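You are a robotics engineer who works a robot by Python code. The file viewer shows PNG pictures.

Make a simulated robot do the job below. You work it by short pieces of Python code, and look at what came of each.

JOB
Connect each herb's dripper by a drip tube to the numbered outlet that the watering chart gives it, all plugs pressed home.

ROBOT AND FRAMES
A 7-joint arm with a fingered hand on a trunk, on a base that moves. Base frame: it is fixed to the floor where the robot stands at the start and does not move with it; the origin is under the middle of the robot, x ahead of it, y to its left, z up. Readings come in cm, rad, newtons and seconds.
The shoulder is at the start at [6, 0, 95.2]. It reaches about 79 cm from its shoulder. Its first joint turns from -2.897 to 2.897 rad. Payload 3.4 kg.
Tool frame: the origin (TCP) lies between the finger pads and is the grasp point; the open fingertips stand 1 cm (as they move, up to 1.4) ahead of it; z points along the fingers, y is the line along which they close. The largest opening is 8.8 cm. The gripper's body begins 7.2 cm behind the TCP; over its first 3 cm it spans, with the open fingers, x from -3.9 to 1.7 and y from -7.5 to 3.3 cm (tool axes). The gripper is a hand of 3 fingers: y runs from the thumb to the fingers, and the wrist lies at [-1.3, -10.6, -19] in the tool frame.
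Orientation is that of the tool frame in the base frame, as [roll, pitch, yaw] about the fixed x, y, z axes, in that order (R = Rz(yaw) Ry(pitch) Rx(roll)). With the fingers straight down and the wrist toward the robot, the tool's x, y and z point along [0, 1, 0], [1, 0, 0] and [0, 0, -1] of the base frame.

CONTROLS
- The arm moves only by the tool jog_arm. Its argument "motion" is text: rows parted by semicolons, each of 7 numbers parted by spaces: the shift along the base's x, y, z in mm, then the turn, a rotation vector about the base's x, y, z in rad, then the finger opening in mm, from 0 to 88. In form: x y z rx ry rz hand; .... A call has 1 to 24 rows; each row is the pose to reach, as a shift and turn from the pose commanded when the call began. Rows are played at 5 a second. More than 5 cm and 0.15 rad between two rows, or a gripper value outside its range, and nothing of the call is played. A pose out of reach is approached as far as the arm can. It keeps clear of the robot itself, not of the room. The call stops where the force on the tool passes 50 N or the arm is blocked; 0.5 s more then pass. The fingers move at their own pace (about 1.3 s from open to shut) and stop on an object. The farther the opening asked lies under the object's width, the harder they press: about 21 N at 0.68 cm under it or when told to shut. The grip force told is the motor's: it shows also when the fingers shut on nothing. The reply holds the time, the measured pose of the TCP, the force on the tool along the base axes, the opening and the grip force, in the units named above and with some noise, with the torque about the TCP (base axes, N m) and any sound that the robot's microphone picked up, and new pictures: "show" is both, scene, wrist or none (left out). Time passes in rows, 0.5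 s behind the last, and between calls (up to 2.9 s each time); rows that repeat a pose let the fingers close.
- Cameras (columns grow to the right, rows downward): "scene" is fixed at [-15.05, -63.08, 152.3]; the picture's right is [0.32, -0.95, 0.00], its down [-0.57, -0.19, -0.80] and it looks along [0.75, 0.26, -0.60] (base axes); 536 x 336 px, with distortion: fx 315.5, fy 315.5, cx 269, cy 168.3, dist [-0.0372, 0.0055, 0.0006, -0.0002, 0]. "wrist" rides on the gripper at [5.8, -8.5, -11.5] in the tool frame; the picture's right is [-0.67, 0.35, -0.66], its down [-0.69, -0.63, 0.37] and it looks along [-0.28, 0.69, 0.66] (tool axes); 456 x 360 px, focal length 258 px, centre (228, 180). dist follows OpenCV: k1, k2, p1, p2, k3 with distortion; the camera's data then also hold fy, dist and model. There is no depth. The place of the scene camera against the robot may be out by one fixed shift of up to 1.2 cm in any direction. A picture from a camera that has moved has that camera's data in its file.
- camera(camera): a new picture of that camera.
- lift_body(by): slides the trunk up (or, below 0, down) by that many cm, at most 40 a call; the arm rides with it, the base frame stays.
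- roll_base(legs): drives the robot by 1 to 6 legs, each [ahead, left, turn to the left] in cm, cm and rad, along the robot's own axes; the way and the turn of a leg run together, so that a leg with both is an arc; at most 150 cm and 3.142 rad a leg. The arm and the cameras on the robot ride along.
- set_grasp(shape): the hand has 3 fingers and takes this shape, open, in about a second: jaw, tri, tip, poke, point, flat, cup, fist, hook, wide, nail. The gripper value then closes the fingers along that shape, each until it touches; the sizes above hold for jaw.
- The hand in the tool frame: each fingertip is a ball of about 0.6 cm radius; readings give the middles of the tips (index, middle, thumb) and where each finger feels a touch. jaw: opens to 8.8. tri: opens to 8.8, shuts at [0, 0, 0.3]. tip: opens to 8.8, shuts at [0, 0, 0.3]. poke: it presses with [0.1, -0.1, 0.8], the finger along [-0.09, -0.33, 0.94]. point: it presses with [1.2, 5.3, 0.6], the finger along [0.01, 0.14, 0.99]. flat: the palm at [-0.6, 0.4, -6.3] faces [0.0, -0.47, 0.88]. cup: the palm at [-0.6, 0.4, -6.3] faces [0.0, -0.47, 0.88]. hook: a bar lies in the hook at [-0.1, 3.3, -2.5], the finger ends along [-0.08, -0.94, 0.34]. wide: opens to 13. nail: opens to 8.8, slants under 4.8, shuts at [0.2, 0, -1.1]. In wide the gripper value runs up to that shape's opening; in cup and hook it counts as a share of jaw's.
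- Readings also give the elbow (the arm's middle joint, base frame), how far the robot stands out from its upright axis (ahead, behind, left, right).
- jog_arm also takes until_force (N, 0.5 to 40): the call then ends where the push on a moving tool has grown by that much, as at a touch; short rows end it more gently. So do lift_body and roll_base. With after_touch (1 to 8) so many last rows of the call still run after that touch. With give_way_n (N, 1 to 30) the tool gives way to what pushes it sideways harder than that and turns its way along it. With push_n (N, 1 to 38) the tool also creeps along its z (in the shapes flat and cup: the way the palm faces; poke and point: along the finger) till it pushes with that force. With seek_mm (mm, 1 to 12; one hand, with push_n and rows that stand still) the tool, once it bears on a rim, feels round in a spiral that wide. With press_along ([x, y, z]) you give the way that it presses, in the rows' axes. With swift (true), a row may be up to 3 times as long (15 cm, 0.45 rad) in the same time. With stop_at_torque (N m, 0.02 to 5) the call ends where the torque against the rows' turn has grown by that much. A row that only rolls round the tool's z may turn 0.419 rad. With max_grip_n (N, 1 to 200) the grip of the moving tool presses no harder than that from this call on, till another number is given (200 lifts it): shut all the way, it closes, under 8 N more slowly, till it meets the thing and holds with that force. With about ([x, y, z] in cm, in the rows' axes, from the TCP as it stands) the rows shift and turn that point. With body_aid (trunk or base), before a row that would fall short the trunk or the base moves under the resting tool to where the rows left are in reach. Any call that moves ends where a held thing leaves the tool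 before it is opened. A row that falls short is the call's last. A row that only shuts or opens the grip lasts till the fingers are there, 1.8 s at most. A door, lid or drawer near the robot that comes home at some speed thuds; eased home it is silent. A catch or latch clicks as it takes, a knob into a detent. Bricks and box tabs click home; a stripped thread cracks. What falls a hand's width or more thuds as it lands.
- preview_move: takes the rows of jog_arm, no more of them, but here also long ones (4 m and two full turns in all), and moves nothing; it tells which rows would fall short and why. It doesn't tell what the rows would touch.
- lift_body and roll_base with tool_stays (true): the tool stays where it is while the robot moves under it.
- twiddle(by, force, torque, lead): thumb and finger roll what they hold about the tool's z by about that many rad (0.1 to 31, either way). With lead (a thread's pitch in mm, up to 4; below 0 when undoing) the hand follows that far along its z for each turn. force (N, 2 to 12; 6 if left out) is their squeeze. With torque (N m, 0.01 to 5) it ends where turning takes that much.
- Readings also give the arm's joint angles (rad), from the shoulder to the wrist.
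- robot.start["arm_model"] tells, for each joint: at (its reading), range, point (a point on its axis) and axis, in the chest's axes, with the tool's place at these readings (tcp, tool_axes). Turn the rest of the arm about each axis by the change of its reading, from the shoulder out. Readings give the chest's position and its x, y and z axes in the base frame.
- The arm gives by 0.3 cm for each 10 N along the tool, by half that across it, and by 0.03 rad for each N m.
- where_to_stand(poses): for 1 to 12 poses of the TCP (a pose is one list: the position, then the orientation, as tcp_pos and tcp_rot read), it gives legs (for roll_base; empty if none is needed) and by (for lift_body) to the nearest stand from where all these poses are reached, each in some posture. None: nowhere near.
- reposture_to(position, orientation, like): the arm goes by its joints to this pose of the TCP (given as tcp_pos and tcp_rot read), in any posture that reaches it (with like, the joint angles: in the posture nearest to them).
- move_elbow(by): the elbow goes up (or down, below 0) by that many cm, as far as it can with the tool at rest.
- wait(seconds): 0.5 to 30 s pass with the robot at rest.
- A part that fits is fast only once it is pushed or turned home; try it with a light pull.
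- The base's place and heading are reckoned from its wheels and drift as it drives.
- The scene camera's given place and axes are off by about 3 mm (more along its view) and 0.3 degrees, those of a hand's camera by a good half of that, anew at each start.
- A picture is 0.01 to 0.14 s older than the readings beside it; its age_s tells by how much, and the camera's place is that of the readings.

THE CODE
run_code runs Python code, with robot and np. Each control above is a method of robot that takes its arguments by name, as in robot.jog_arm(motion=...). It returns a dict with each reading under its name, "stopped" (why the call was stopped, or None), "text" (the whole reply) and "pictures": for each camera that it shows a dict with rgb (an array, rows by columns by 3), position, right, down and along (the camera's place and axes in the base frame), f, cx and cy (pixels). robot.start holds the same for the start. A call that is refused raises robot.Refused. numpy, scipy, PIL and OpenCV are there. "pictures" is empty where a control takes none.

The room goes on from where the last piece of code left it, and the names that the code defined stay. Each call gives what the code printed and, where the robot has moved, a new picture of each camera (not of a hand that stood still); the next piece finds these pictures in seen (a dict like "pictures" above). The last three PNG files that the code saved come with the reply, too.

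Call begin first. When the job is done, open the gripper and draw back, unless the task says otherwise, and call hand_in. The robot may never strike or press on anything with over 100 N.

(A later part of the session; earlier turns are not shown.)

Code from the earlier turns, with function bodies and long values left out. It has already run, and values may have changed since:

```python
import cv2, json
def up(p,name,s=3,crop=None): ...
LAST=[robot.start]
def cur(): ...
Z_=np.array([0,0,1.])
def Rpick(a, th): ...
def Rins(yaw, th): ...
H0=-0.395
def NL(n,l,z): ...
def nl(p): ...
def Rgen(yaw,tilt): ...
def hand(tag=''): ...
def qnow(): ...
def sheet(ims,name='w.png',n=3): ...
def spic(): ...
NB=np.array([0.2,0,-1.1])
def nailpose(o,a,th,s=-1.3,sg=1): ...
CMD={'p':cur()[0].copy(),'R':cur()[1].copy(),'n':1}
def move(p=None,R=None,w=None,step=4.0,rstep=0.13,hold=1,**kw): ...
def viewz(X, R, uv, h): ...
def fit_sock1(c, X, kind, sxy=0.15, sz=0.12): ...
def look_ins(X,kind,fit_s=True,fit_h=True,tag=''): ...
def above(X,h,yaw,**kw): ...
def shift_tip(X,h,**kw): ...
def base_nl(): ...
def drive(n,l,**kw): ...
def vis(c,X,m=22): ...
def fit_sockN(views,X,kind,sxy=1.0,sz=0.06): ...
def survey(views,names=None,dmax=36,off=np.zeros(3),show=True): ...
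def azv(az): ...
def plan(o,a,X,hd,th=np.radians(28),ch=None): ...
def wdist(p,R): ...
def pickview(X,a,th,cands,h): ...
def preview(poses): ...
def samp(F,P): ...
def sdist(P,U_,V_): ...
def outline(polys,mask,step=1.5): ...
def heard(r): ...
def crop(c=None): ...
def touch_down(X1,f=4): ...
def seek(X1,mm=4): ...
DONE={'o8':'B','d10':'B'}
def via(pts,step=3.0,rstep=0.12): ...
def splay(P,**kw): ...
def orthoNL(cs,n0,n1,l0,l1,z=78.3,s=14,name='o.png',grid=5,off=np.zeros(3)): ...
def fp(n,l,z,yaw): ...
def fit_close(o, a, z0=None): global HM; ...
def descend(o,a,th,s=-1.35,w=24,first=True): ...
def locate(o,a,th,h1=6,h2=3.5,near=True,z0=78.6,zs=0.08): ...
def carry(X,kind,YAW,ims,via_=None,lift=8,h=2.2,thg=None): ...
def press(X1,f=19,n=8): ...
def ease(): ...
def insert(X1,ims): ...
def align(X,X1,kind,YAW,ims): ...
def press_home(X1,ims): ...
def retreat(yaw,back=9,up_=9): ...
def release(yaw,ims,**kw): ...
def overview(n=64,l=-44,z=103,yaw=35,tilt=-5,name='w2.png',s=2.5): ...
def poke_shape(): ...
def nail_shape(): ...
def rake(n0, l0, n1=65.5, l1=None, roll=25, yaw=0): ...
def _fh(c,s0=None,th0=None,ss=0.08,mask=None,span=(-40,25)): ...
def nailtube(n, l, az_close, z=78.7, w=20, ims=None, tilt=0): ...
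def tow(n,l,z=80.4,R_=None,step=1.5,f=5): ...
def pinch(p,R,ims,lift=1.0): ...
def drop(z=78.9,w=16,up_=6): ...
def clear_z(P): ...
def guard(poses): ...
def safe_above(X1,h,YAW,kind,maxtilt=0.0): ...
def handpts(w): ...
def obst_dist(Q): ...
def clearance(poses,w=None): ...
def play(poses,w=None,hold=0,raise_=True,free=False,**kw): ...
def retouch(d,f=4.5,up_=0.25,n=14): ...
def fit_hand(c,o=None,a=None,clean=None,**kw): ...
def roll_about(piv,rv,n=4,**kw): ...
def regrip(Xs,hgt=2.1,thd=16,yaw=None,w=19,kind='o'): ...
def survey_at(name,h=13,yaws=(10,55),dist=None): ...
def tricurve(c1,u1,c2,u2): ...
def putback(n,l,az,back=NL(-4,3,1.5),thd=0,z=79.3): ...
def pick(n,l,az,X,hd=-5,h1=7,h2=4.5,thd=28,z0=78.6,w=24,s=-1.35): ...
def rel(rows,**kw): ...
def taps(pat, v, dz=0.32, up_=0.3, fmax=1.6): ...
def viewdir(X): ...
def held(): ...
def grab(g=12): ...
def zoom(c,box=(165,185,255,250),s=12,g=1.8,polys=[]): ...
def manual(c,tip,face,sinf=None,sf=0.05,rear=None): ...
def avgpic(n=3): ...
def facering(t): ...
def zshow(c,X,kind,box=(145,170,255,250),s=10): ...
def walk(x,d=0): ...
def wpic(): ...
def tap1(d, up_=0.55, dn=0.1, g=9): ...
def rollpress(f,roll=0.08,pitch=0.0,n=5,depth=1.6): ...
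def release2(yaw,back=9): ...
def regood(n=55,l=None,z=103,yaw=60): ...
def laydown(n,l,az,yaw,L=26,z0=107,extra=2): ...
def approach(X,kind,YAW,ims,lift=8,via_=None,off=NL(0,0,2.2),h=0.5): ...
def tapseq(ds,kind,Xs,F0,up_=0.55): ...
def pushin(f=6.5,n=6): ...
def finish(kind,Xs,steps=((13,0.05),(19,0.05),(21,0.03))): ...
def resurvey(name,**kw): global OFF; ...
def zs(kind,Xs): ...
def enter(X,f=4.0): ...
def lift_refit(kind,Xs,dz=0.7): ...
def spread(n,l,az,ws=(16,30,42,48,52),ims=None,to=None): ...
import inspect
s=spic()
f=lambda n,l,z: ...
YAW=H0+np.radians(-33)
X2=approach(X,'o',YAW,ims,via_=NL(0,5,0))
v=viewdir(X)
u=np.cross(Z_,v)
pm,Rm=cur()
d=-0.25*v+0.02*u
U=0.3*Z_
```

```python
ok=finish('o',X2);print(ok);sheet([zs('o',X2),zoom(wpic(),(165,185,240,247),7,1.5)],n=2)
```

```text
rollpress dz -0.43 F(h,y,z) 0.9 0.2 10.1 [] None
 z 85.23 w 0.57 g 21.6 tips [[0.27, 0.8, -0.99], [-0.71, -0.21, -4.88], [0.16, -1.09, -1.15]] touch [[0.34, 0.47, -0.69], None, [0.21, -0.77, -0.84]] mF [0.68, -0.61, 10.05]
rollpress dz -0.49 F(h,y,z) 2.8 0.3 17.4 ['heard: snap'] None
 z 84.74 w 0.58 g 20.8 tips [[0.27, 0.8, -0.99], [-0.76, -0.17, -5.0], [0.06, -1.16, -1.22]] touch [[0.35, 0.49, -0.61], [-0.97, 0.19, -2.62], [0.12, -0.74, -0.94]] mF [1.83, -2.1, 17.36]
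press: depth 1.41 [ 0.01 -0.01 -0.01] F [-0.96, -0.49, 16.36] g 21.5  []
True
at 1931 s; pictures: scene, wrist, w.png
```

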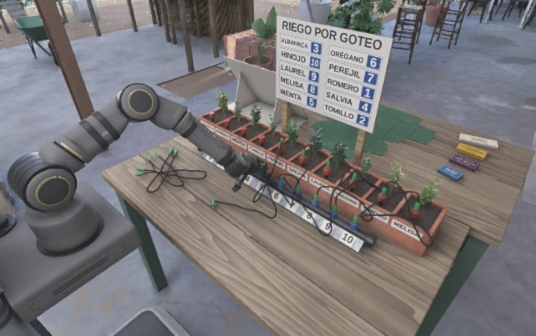

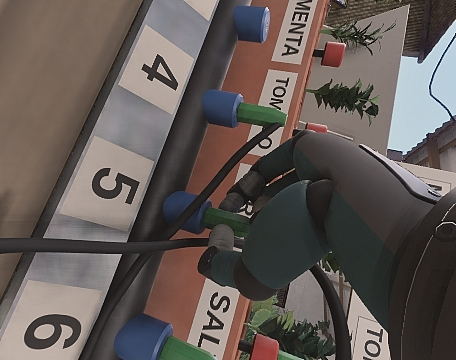

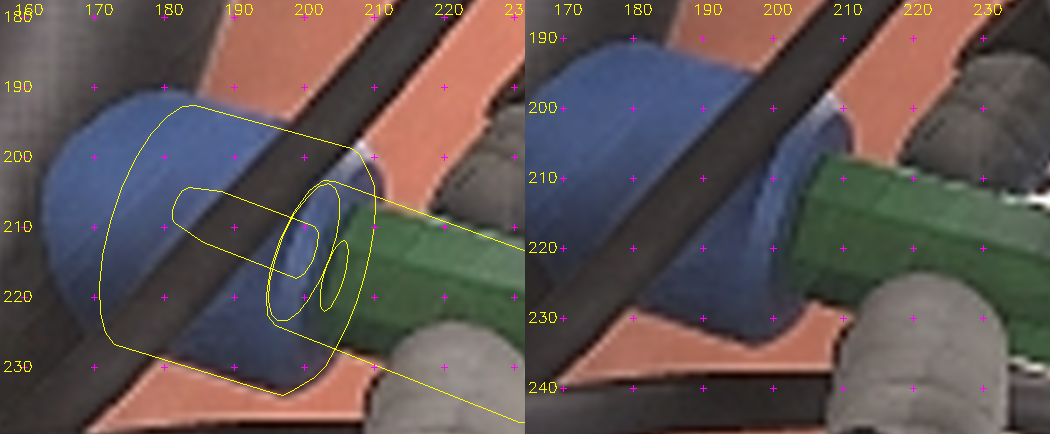

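```python
pm,Rm=cur();rel([0.3*Z_,0.6*Z_,0.6*Z_]);print(LAST[0]['mean force']);pm,Rm=cur();CMD.update(p=pm.copy(),R=Rm.copy(),n=1)
im=release2(YAW,back=6);DONE['o5']=X2
c=overview(56,0,103,yaw=40,s=2.5);s=spic();up(s,'s.png',4,(130,110,400,270))
```

```text
Traceback (most recent call last):
  File "code287", line 1, in <module>
    pm,Rm=cur();rel([0.3*Z_,0.6*Z_,0.6*Z_]);print(LAST[0]['mean force']);pm,Rm=cur();CMD.update(p=pm.copy(),R=Rm.copy(),n=1)
                                                  ~~~~~~~^^^^^^^^^^^^^^
KeyError: 'mean force'
at 1932 s; pictures: scene, wrist
```

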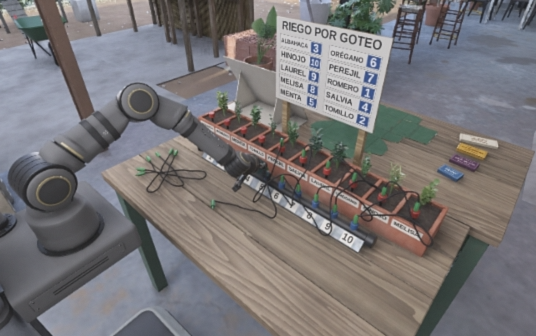

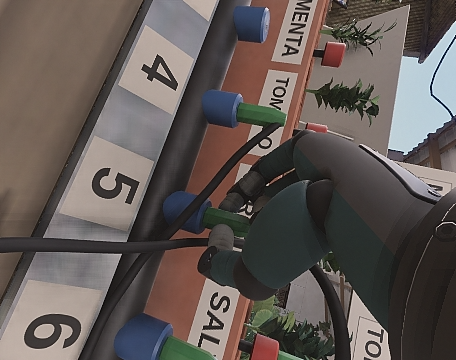

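```python
print(LAST[0]['wrist_force'])
pm,Rm=cur();CMD.update(p=pm.copy(),R=Rm.copy(),n=1)
im=release2(YAW,back=6);DONE['o5']=X2
c=overview(56,0,103,yaw=40,s=2.5);s=spic();up(s,'s.png',4,(130,110,400,270))
```

```text
[0.7, 0.8, 6.9]
open 2.04 [None, [-1.14, 0.21, -2.2], None] [-0.64, 1.93, 1.52] []
retreat F [0.08, -0.28, 0.41] []
[60.95 40.82 78.65] az 60 72 len 2.5
[65.97 39.05 78.65] az 41 121 len 4.0
[66.5  36.69 78.65] az 43 125 len 3.9
[56.59  1.66 78.65] az -134 342 len 4.2
at 1942 s; pictures: scene, wrist, w2.png, s.png
```

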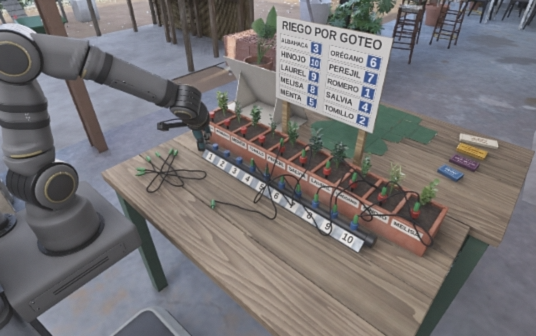

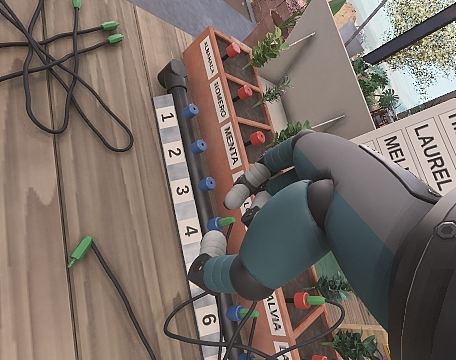

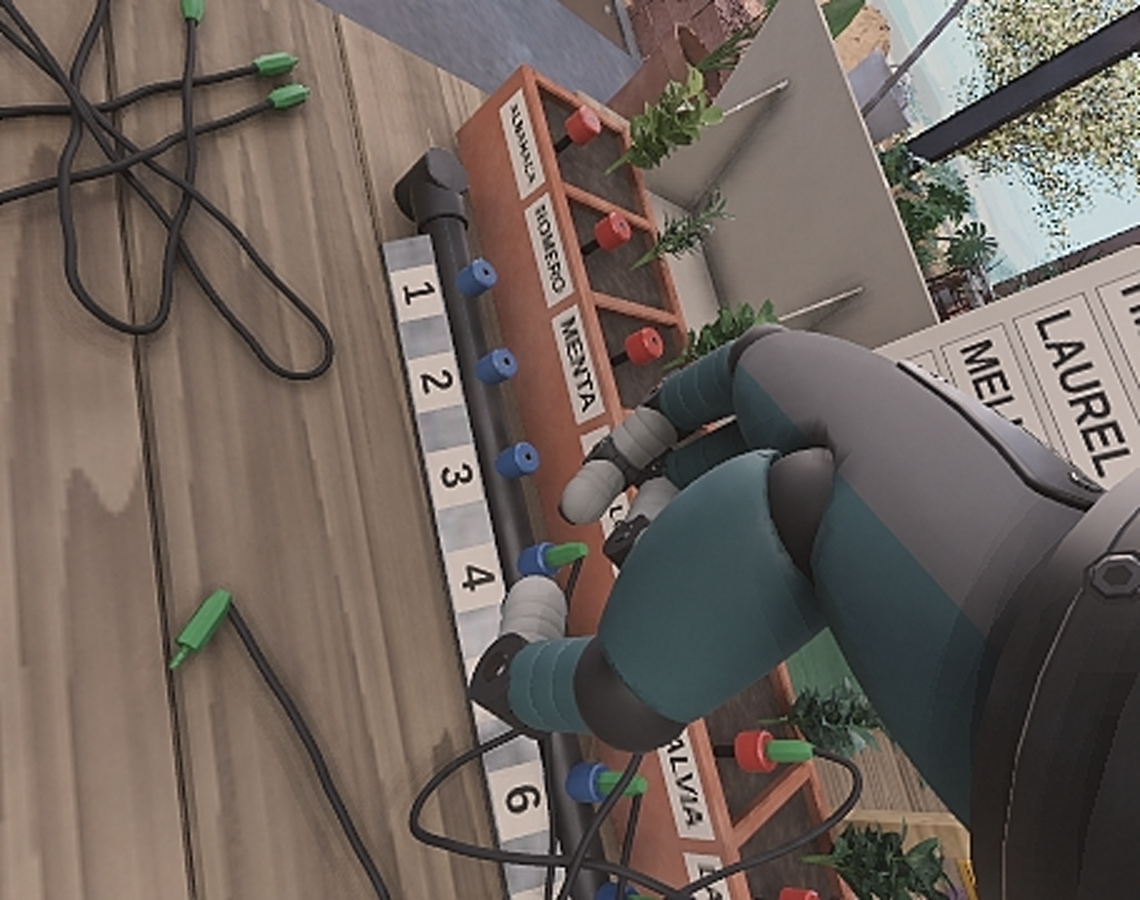

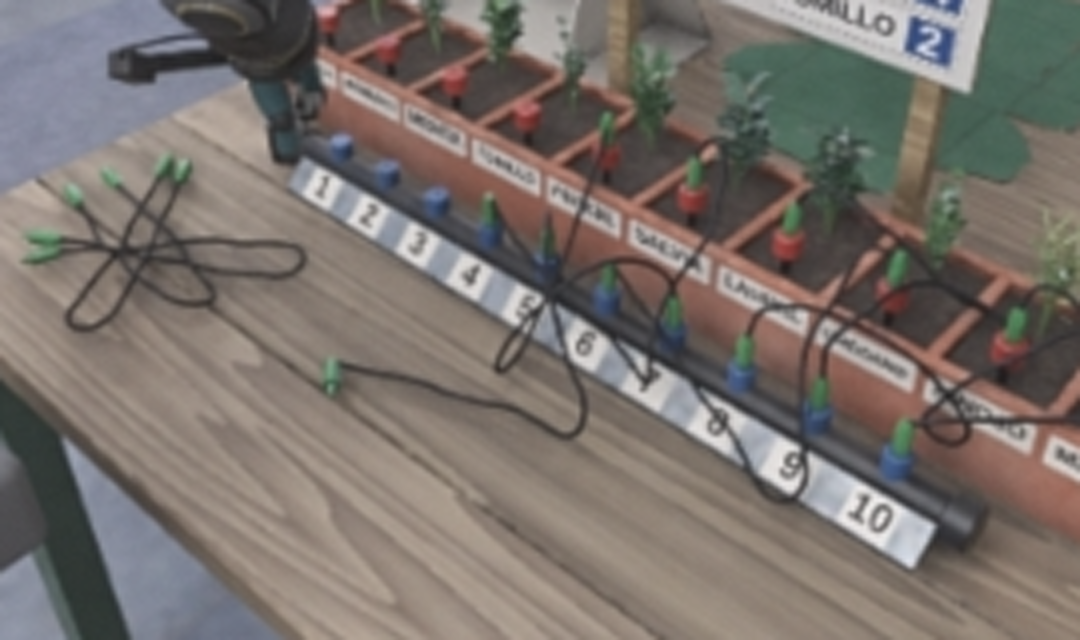

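```python
c1=overview(58,20,100,yaw=30,s=2.5,name='w2.png');c2=overview(52,28,100,yaw=50,s=2.5,name='w.png')
orthoNL([c1,c2],38,75,5,50,z=78.3,s=22,name='o.png');print(qnow())
```

```text
[56.9  41.78 78.65] az 75 385 len 4.1
[61.16 41.68 78.65] az 79 288 len 4.2
[66.08 39.2  78.65] az 37 205 len 4.1
[66.69 36.82 78.65] az 39 198 len 4.1
[56.79 41.65 78.65] az 74 208 len 4.1
[61.06 41.54 78.65] az 77 168 len 4.0
[49.91 35.46 78.65] az 130 761 len 4.3
[65.98 39.1  78.65] az 35 133 len 3.9
[66.56 36.72 78.65] az 38 140 len 4.0
[-0.78  0.08 -0.33  2.2  -2.45 -0.3   2.12]
at 1946 s; pictures: scene, wrist, w2.png, w.png, o.png
```

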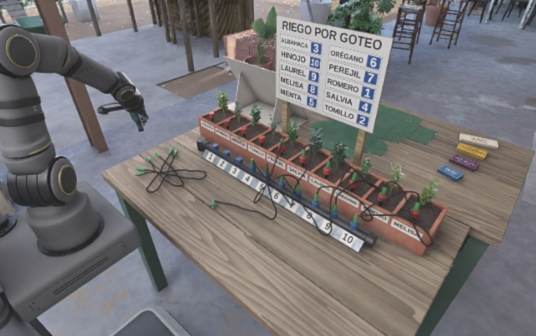

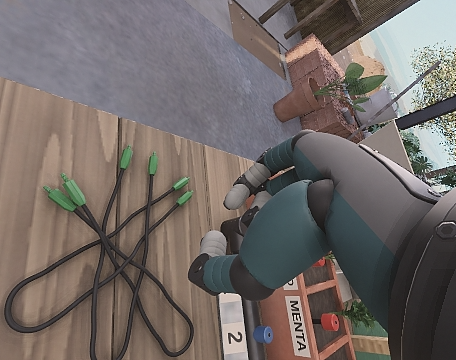

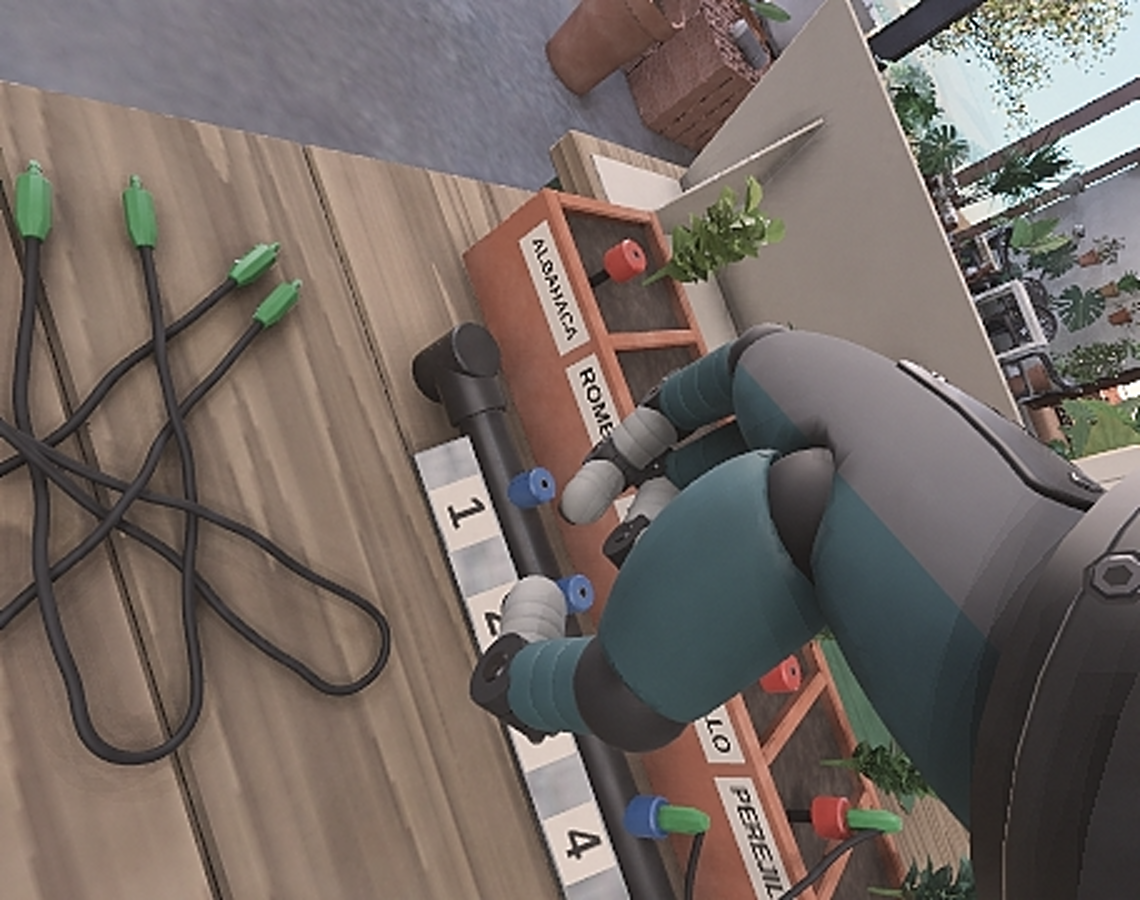

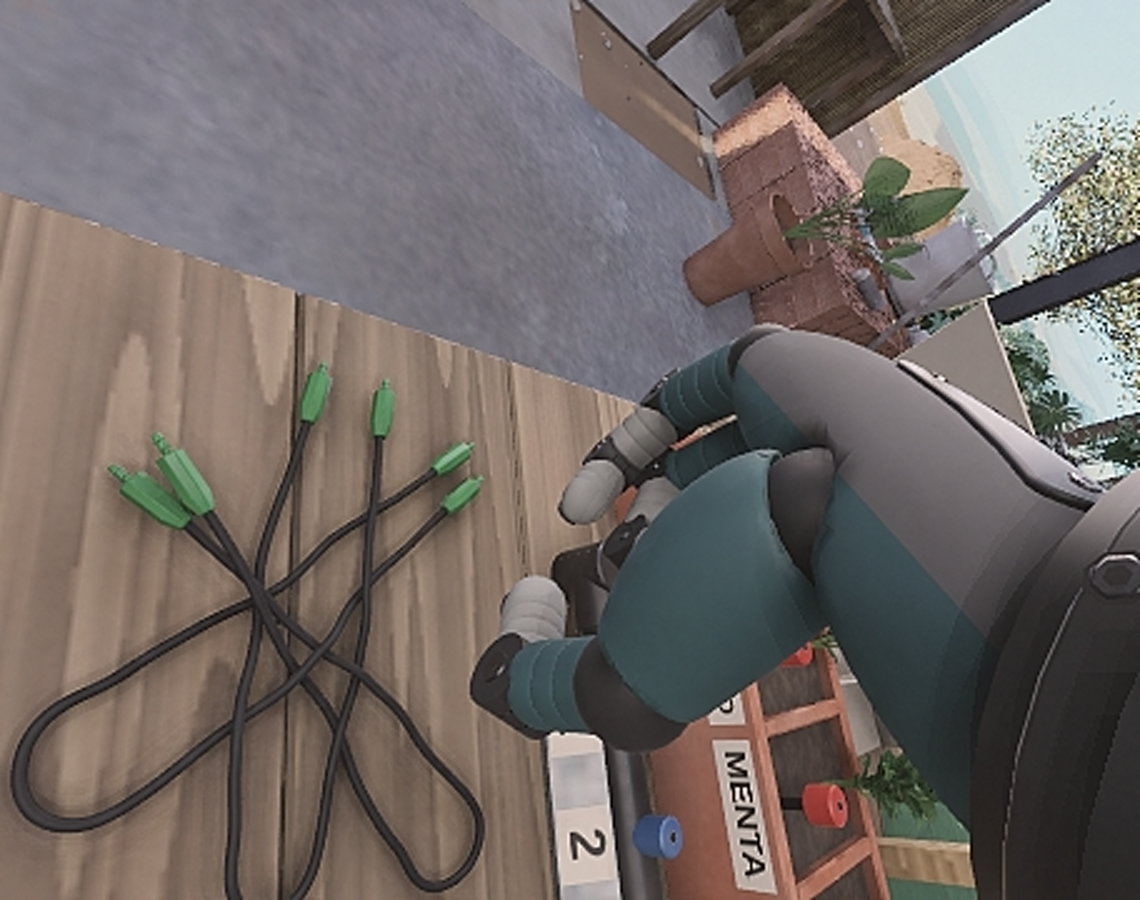

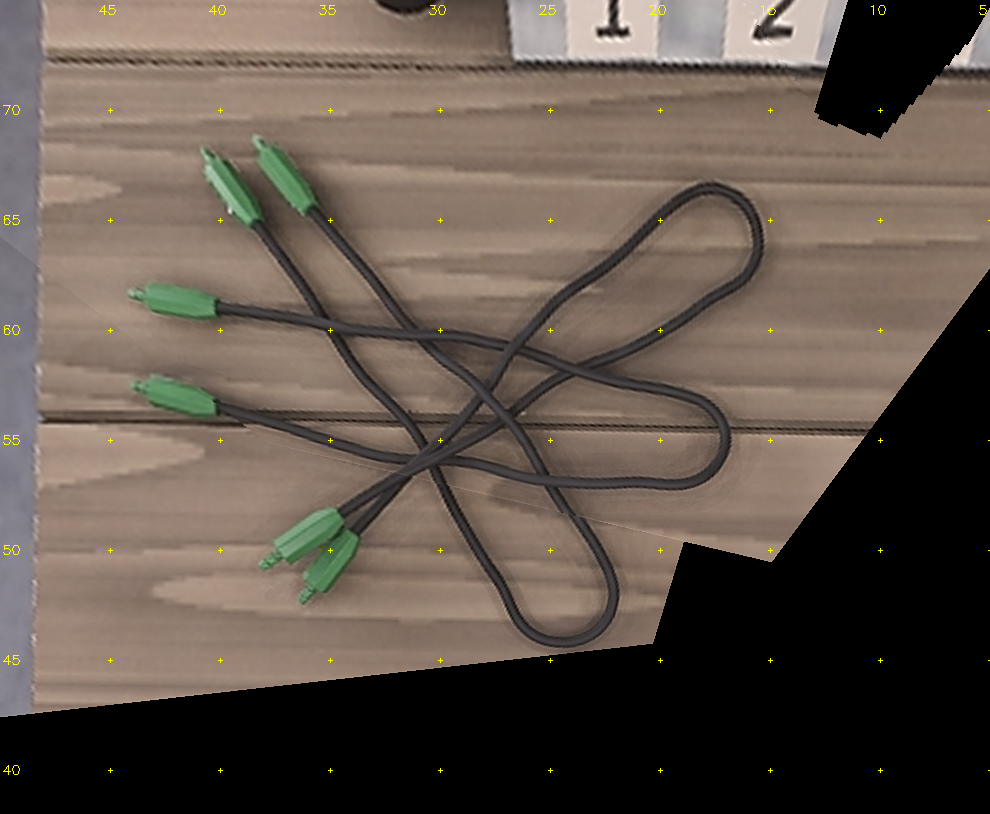

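```python
ims=[];p,R=nailtube(55.1,17.05,85,z=78.65,w=16,ims=ims);print(qnow());sheet(ims)
```

```text
[-0.27  0.86 -0.29  1.78 -1.86 -0.9   0.73]
at 1949 s; pictures: scene, wrist, w.png
```

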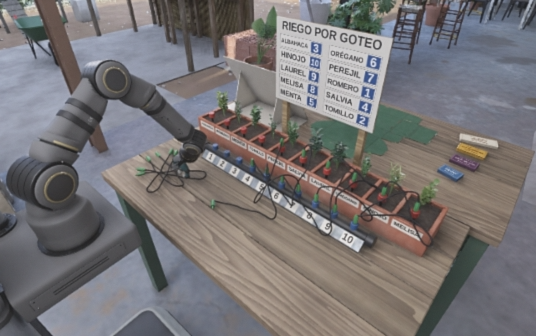

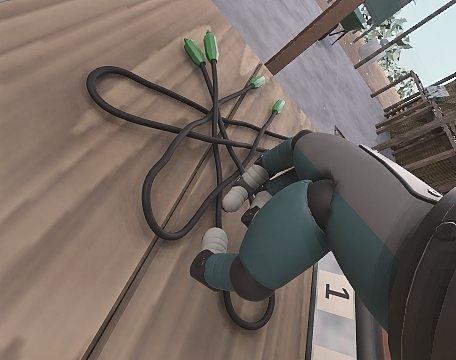

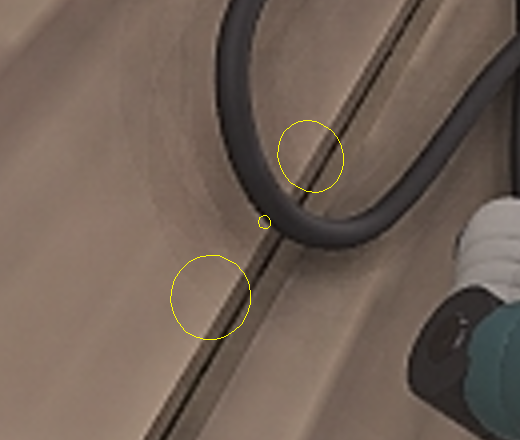

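```python
ims=[];p=p+NL(0.05,0.15,0);move(p+[0,0,1],R);pinch(p,R,ims);sheet(ims)
```

```text
shut z 77.50 w 0.08 g 4.7 tips [[0.28, 0.44, -0.98], [-0.67, -0.26, -4.67], [0.12, -0.94, -1.16]] touch [[0.55, 0.67, -0.5], None, None] mF [-0.03, 0.24, 1.33]
lift z 78.47 w 0.07 g 4.9 tips [[0.28, 0.44, -0.98], [-0.64, -0.25, -4.87], [0.12, -0.94, -1.16]] touch None mF None
at 1956 s; pictures: scene, wrist, w.png
```

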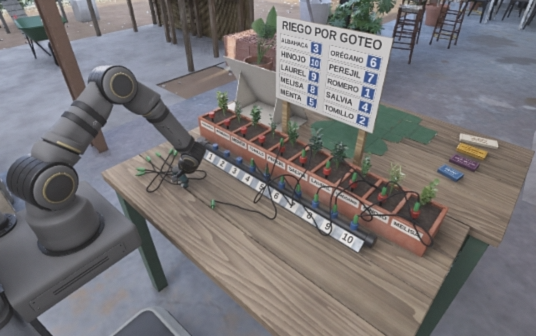

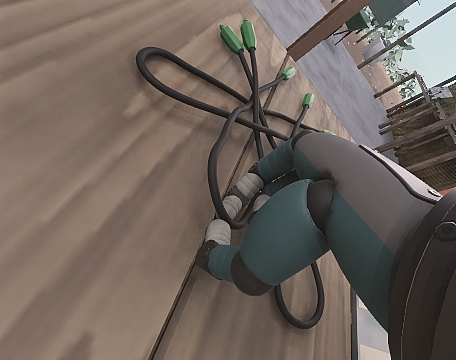

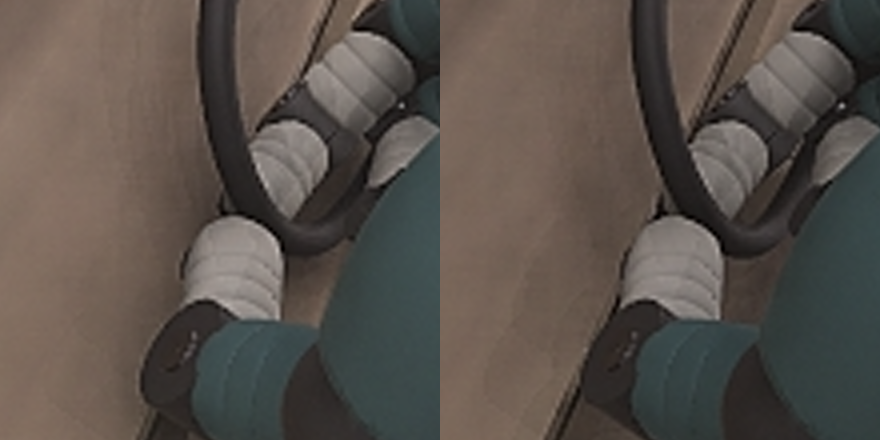

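```python
tow(55,17,88,step=1.2);s1=spic();tow(54.5,19,99,step=1.2);s2=spic();tow(54,21,108,step=1.0);move(hold=4);s3=spic()
sheet([cv2.resize(s['rgb'][60:220,110:250],None,fx=3.7,fy=3.7,interpolation=cv2.INTER_CUBIC) for s in (s1,s2,s3)]);print(qnow())
```

```text
tow F [0.8, 0.1, 0.0] None
tow F [-1.0, 0.9, -0.8] None
tow F [0.4, 0.0, -0.3] None
[-0.51  0.18 -0.44  1.84 -2.34 -1.14  1.4 ]
at 1966 s; pictures: scene, wrist, w.png
```

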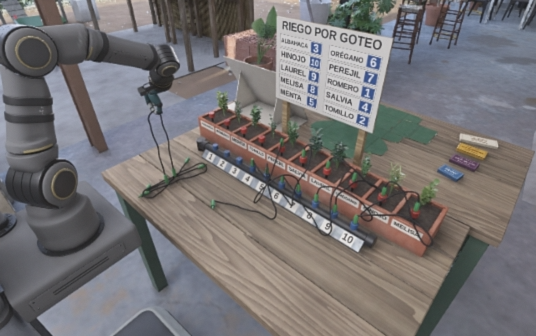

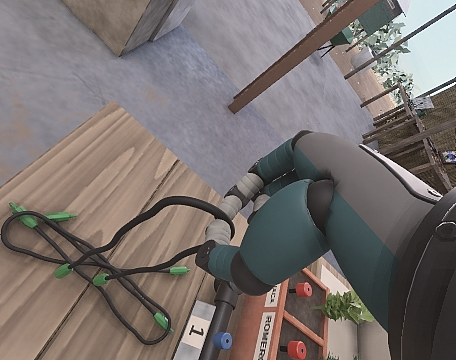

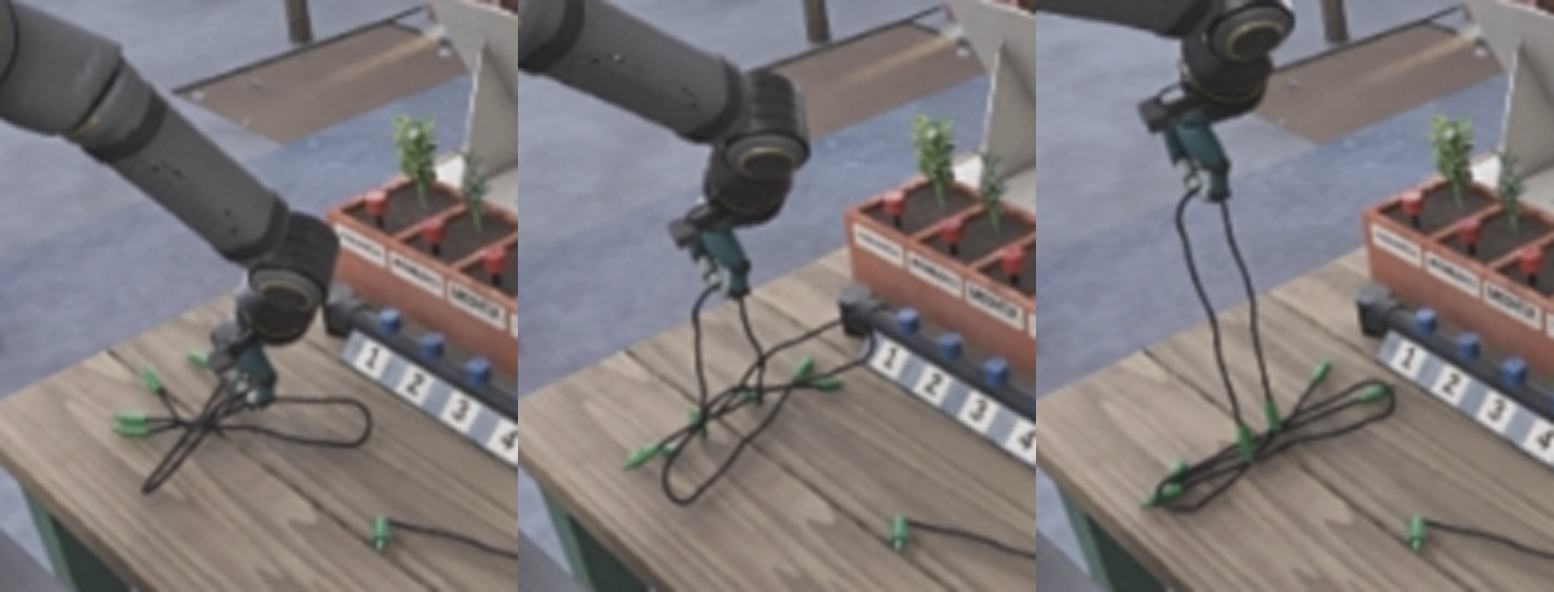

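```python
tow(54,21,110,step=1.0);tow(47,12,110,step=1.0);s1=spic()
laydown(46.5,9,90,85,extra=4);s2=spic();drop();c=overview(50,-2,100,yaw=45,s=2.5)
sheet([cv2.resize(s['rgb'][90:260,110:290],None,fx=3.7,fy=3.7,interpolation=cv2.INTER_CUBIC) for s in (s1,s2)],n=2)
```

```text
tow F [-0.7, -0.5, 0.1] None
tow F [-0.5, 0.6, -0.7] None
[-0.35 -0.08 -0.59  2.14 -2.51 -1.24  1.18]
[ 0.52  1.23 -0.6   1.32 -2.15 -1.45  0.25]
[42.78 24.11 78.65] az -161 101 len 1.6
[47.26 26.36 78.65] az 36 165 len 3.2
[44.91 23.87 78.65] az 31 258 len 3.3
[66.69 29.1  78.65] az 34 84 len 3.8
[67.73 21.33 78.65] az 176 100 len 3.5
[44.23  4.49 78.65] az 94 510 len 4.1
[48.08  3.89 78.65] az 72 378 len 4.1
[56.69  1.76 78.65] az -134 246 len 4.2
at 1985 s; pictures: scene, wrist, w2.png, w.png
```

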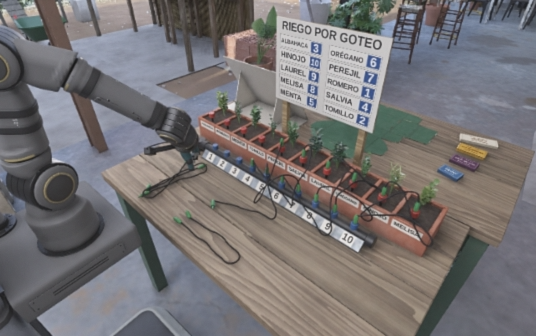

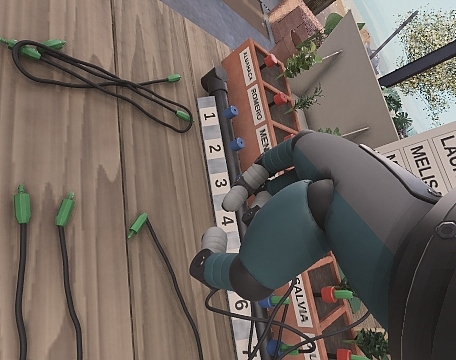

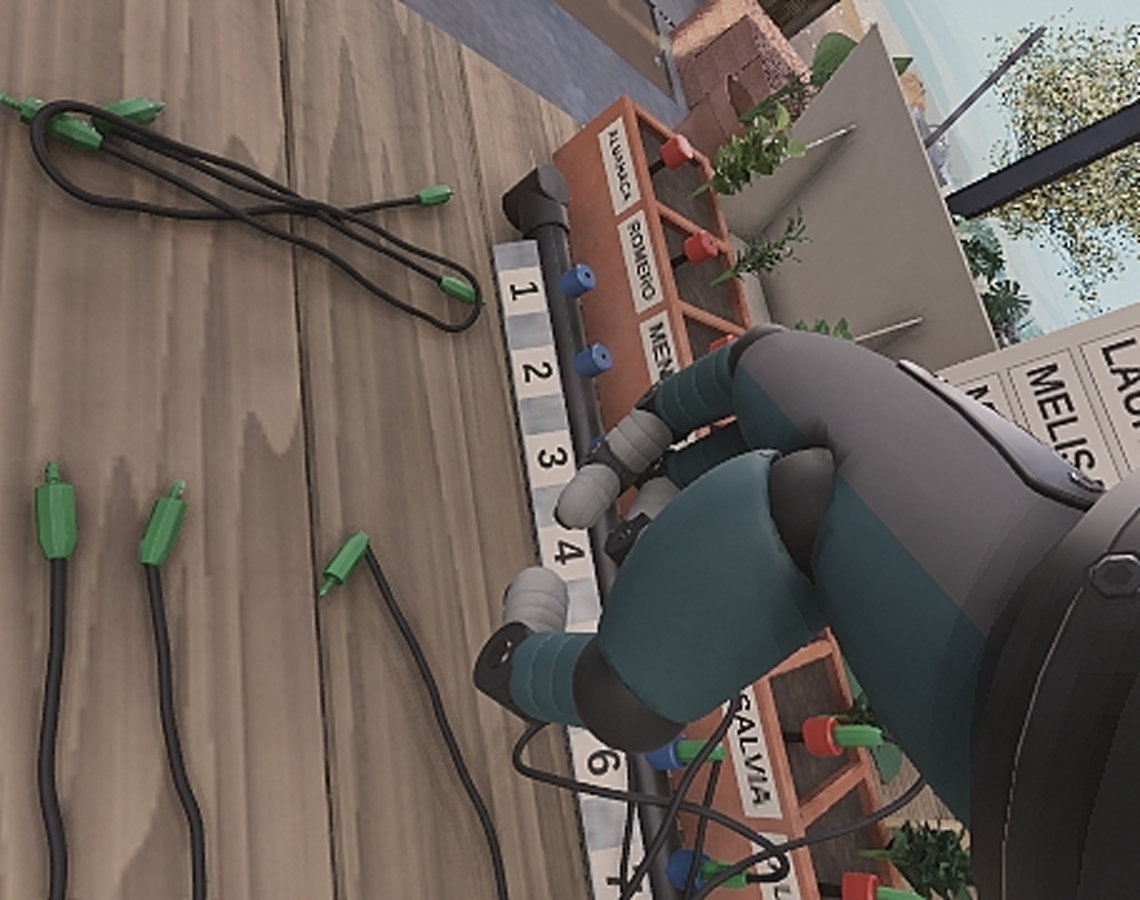

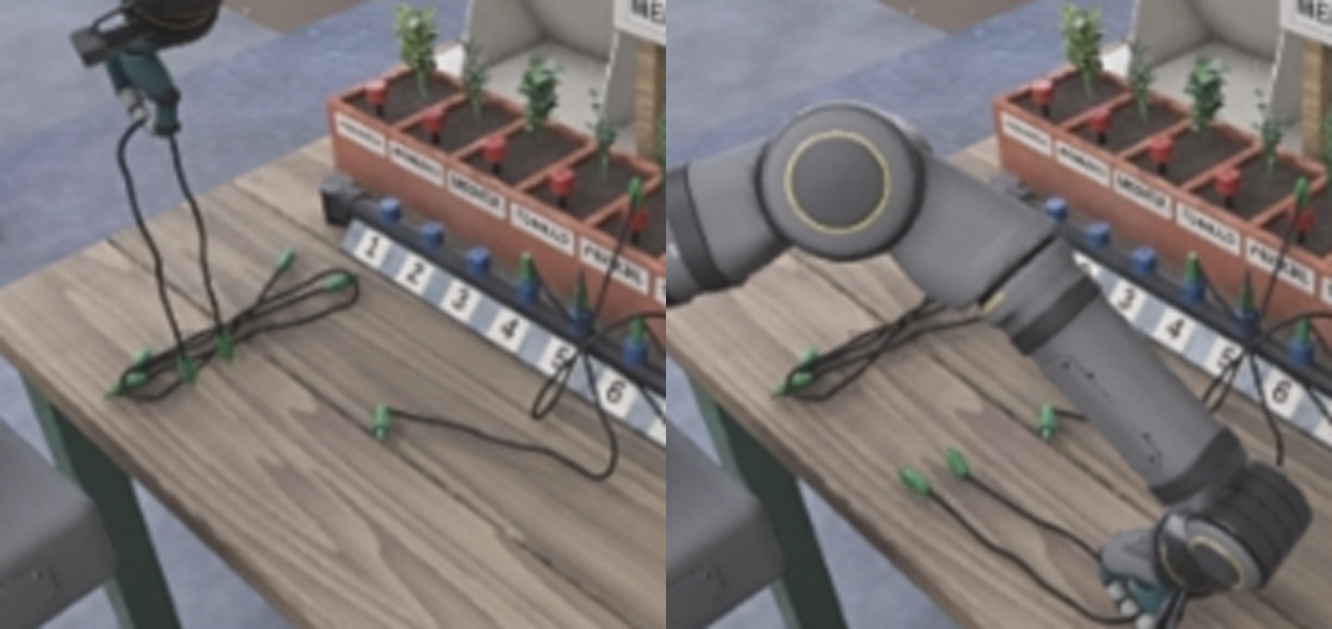

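```python
S,ims0=resurvey('o3',h=12,yaws=(10,50));X=S['o3'][0];print(nl(X));SV=dict(S)
YAW=H0+np.radians(-15)
ims=pick(48.08,3.89,72,X,hd=-15,w=19,s=-1.5);sheet(ims+ims0[:1]+[np.zeros((440,80,3),np.uint8)][:0],n=4)
```

```text
o1 2 [76.35 22.07 84.1 ] d [-0.11 -0.34  0.  ] e 0.038 r 1.07
o2 2 [76.26 15.08 84.11] d [-0.09 -0.33  0.01] e 0.050 r 1.07
o3 2 [76.14  8.03 84.11] d [-0.09 -0.36  0.01] e 0.059 r 1.07
d3 2 [85.8  14.9  90.36] d [-0.18 -0.63  0.01] e 0.030 r 1.20
o4 1 [76.12  1.04 84.1 ] d [ 0.   -0.34  0.  ] e 0.059 r 1.07
OFF [-0.12 -0.41  0.  ]
[76.14  8.03 84.11]
plan -99 None None
now [-0.14  0.71 -0.45  1.53 -1.92 -0.73  1.19]
Traceback (most recent call last):
  File "code294", line 3, in <module>
    ims=pick(48.08,3.89,72,X,hd=-15,w=19,s=-1.5);sheet(ims+ims0[:1]+[np.zeros((440,80,3),np.uint8)][:0],n=4)
  File "code172", line 4, in pick
    splay(via([(nailpose(o,a,th)[0]+[0,0,15],Rpick(a,th))]),w=24)
    ~~~~~^^^^^^^^^^^^^^^^^^^^^^^^^^^^^^^^^^^^^^^^^^^^^^^^^^^^^^^^
  File "code81", line 4, in splay
    if 'every row' not in t: raise Halt(t)
                             ^^^^^^^^^^^^^
Halt: would fall short: row 11, 12 (row 11: joint 4 at its end (1 is at the shoulder); short by 1.8 cm and 0.087 rad; the last pose is in reach with the trunk moved by -20.0 cm; with body_aid the robot looks for a place from which the rows are in reach)
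at 1990 s; pictures: scene, wrist
```

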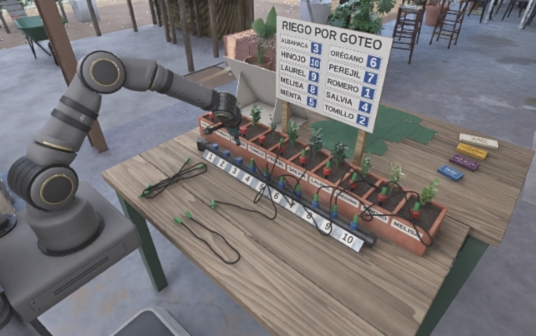

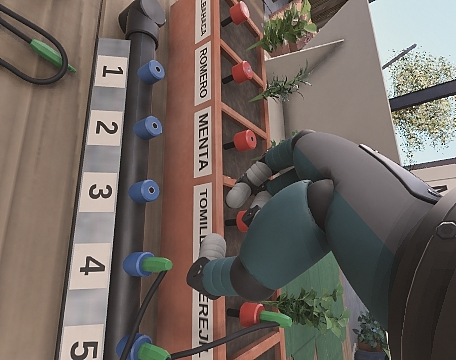

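```python
splay(via([(NL(62,6,103),Rgen(20,0))]));drive(7,5.7)
S,ims0=resurvey('o3',h=12,yaws=(10,50));X=S['o3'][0];print(nl(X));SV=dict(S)
c=overview(54,-2,100,yaw=35,s=2.5)
```

```text
base (array([7.84, 5.29]), -0.395) None
o1 2 [76.37 22.08 84.11] d [-0.1  -0.33  0.01] e 0.062 r 1.07
o2 2 [76.27 15.09 84.11] d [-0.08 -0.32  0.01] e 0.076 r 1.07
o3 2 [76.17  8.08 84.11] d [-0.07 -0.31  0.01] e 0.079 r 1.07
d3 2 [85.82 14.94 90.37] d [-0.16 -0.59  0.02] e 0.044 r 1.20
o4 1 [76.13  1.15 84.1 ] d [ 0.02 -0.23  0.  ] e 0.063 r 1.07
OFF [-0.1  -0.39  0.  ]
[76.17  8.08 84.11]
[66.63 28.87 78.65] az 35 132 len 4.0
[67.61 21.17 78.65] az -10 139 len 3.2
[48.09  3.82 78.65] az 72 553 len 4.1
[56.66  1.65 78.65] az -134 320 len 4.3
at 1998 s; pictures: scene, wrist, w2.png
```

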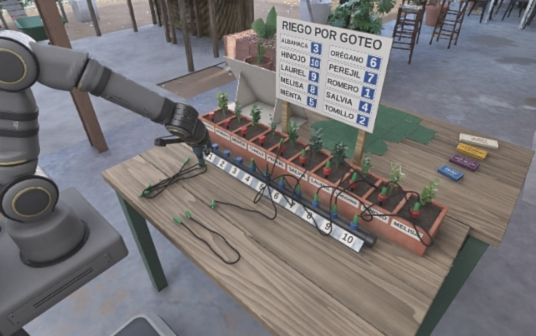

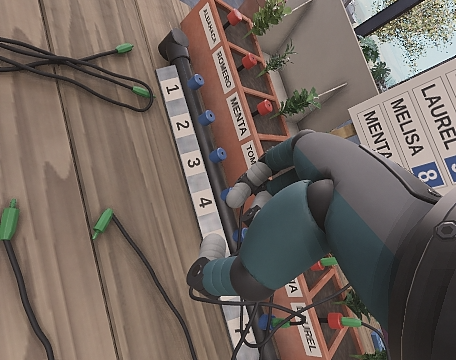

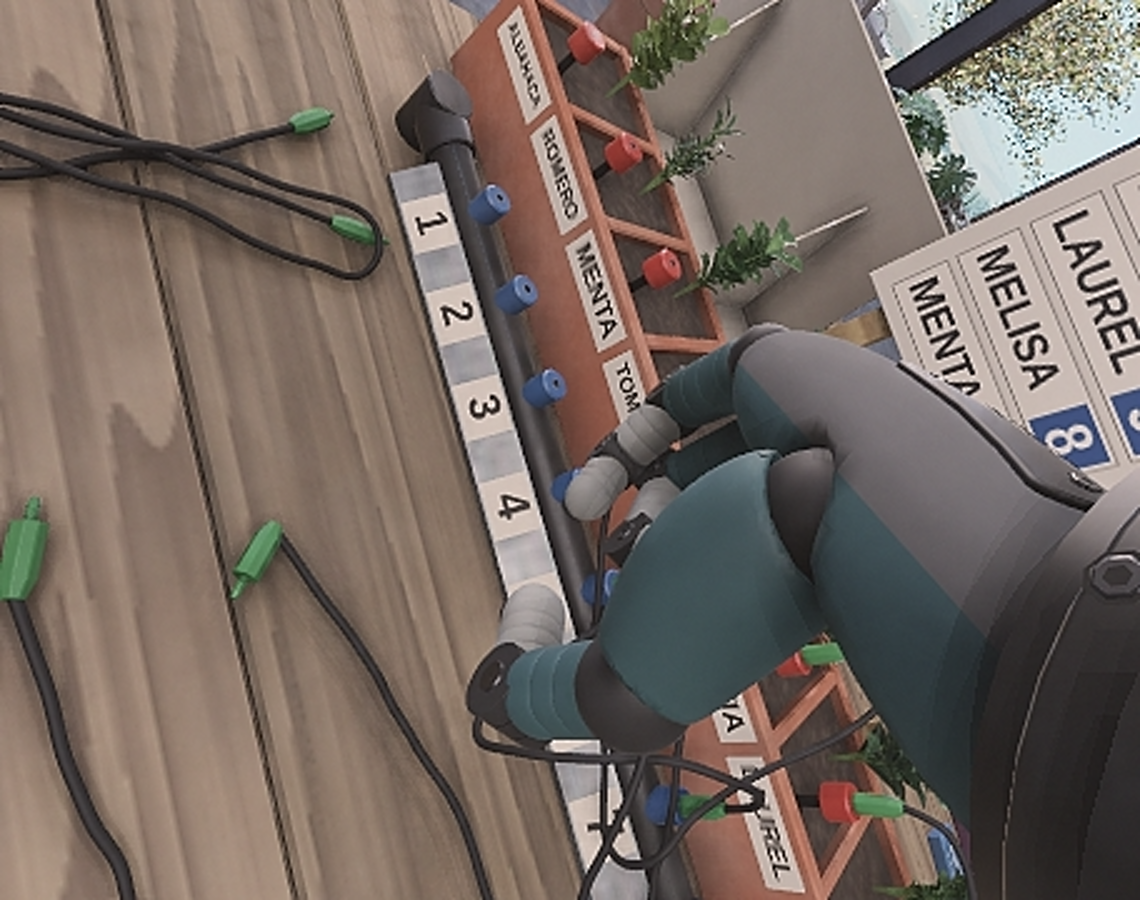

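```python
ims=pick(48.09,3.82,72,X,hd=-15,w=19,s=-1.5,thd=32);sheet(ims)
```

```text
plan 0.10618449165943593 [ 0.79  0.77  0.33  2.43 -0.63 -0.69  0.53] (np.float64(0.14), np.float64(0.19), array([-0.06,  1.17, -0.19,  1.42, -0.66, -0.84, -0.8 ]))
now [ 0.02  0.19 -0.41  2.08 -2.15 -0.71  1.36]
Traceback (most recent call last):
  File "code296", line 1, in <module>
    ims=pick(48.09,3.82,72,X,hd=-15,w=19,s=-1.5,thd=32);sheet(ims)
  File "code172", line 5, in pick
    o,a,ims=locate(o,a,th,h1=h1,h2=h2,z0=z0);ST['oa']=(o,a)
            ~~~~~~^^^^^^^^^^^^^^^^^^^^^^^^^^
  File "code95", line 23, in locate
    move(*pickview(o-1.2*a,a,th,[(165,165),(190,150),(150,200)],h1),w=24);c1=wpic()
          ~~~~~~~~^^^^^^^^^^^^^^^^^^^^^^^^^^^^^^^^^^^^^^^^^^^^^^^^^
  File "code71", line 9, in pickview
    raise Halt('no view')
Halt: no view
at 2001 s; pictures: scene, wrist
```

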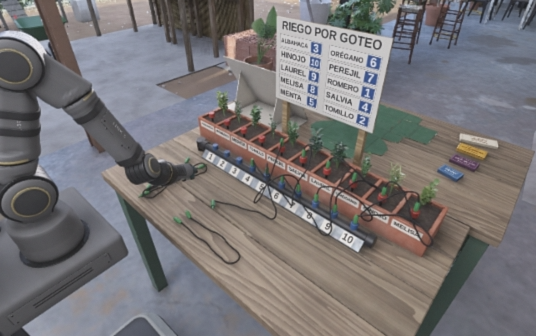

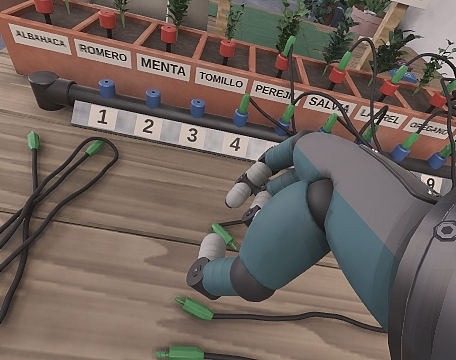

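```python
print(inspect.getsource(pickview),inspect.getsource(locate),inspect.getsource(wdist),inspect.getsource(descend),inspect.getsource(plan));print(qnow(),base_nl(),LAST[0].get('chest_pos'),[k for k in LAST[0]])
```

```text
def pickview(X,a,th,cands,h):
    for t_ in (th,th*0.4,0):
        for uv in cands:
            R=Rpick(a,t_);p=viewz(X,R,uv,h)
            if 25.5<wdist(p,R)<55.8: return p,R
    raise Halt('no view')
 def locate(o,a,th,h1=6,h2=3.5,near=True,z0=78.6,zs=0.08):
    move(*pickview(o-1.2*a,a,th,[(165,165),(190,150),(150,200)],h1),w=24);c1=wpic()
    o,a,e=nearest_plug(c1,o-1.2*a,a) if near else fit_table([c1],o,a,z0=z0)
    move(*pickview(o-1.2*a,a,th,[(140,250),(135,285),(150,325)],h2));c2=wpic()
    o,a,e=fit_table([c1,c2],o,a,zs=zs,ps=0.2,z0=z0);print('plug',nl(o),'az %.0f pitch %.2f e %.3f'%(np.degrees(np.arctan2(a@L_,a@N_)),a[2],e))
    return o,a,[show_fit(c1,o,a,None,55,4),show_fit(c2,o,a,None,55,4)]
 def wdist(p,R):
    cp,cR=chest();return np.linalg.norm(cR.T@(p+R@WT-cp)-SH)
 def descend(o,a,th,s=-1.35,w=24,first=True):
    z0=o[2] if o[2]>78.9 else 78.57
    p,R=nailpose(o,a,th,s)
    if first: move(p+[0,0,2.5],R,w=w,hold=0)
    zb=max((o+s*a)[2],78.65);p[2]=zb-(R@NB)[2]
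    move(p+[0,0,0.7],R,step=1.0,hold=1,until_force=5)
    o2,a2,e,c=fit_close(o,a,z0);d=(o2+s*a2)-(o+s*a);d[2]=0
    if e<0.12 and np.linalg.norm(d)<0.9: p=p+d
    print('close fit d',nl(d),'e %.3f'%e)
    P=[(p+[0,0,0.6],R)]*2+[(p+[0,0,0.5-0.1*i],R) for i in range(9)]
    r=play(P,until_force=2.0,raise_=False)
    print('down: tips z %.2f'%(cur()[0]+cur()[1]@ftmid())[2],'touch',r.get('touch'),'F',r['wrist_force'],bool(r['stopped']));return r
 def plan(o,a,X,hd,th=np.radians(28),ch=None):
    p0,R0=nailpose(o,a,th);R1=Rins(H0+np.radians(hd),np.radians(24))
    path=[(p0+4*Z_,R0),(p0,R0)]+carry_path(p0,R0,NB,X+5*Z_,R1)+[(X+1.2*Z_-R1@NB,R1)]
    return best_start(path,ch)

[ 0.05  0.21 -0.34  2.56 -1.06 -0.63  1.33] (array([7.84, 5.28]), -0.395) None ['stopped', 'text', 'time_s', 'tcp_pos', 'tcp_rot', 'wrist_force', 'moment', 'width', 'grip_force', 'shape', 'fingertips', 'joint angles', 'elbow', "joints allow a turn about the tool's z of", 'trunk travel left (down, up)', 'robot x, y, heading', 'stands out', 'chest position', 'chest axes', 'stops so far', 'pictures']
at 2001 s; pictures: none, as the robot has not moved
```

```python
th=np.radians(32);a=azv(72);o=NL(48.09,3.82,78.6)+1.2*a
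for db in (0,3,5,7):
    sh=NL(db,0,0);R=Rpick(a,th);R1=Rins(YAW,np.radians(22))
    print(db,[round(wdist(viewz(o-1.2*a,R,uv,7)+sh,R),1) for uv in [(165,165),(190,150),(150,200)]],round(wdist(nailpose(o,a,th)[0]+sh,R),1),round(wdist(X+1.2*Z_-R1@NB+sh,R1),1))
splay(via([(NL(56,6,102),Rgen(20,0))]));drive(2,5.3)
```

```text
0 [np.float64(20.7), np.float64(17.9), np.float64(23.7)] 29.0 47.8
3 [np.float64(22.4), np.float64(19.4), np.float64(25.7)] 31.2 50.6
5 [np.float64(23.7), np.float64(20.5), np.float64(27.2)] 32.8 52.5
7 [np.float64(25.1), np.float64(21.8), np.float64(28.7)] 34.4 54.3
base (array([1.7 , 5.78]), -0.388) None
at 2004 s; pictures: scene, wrist
```

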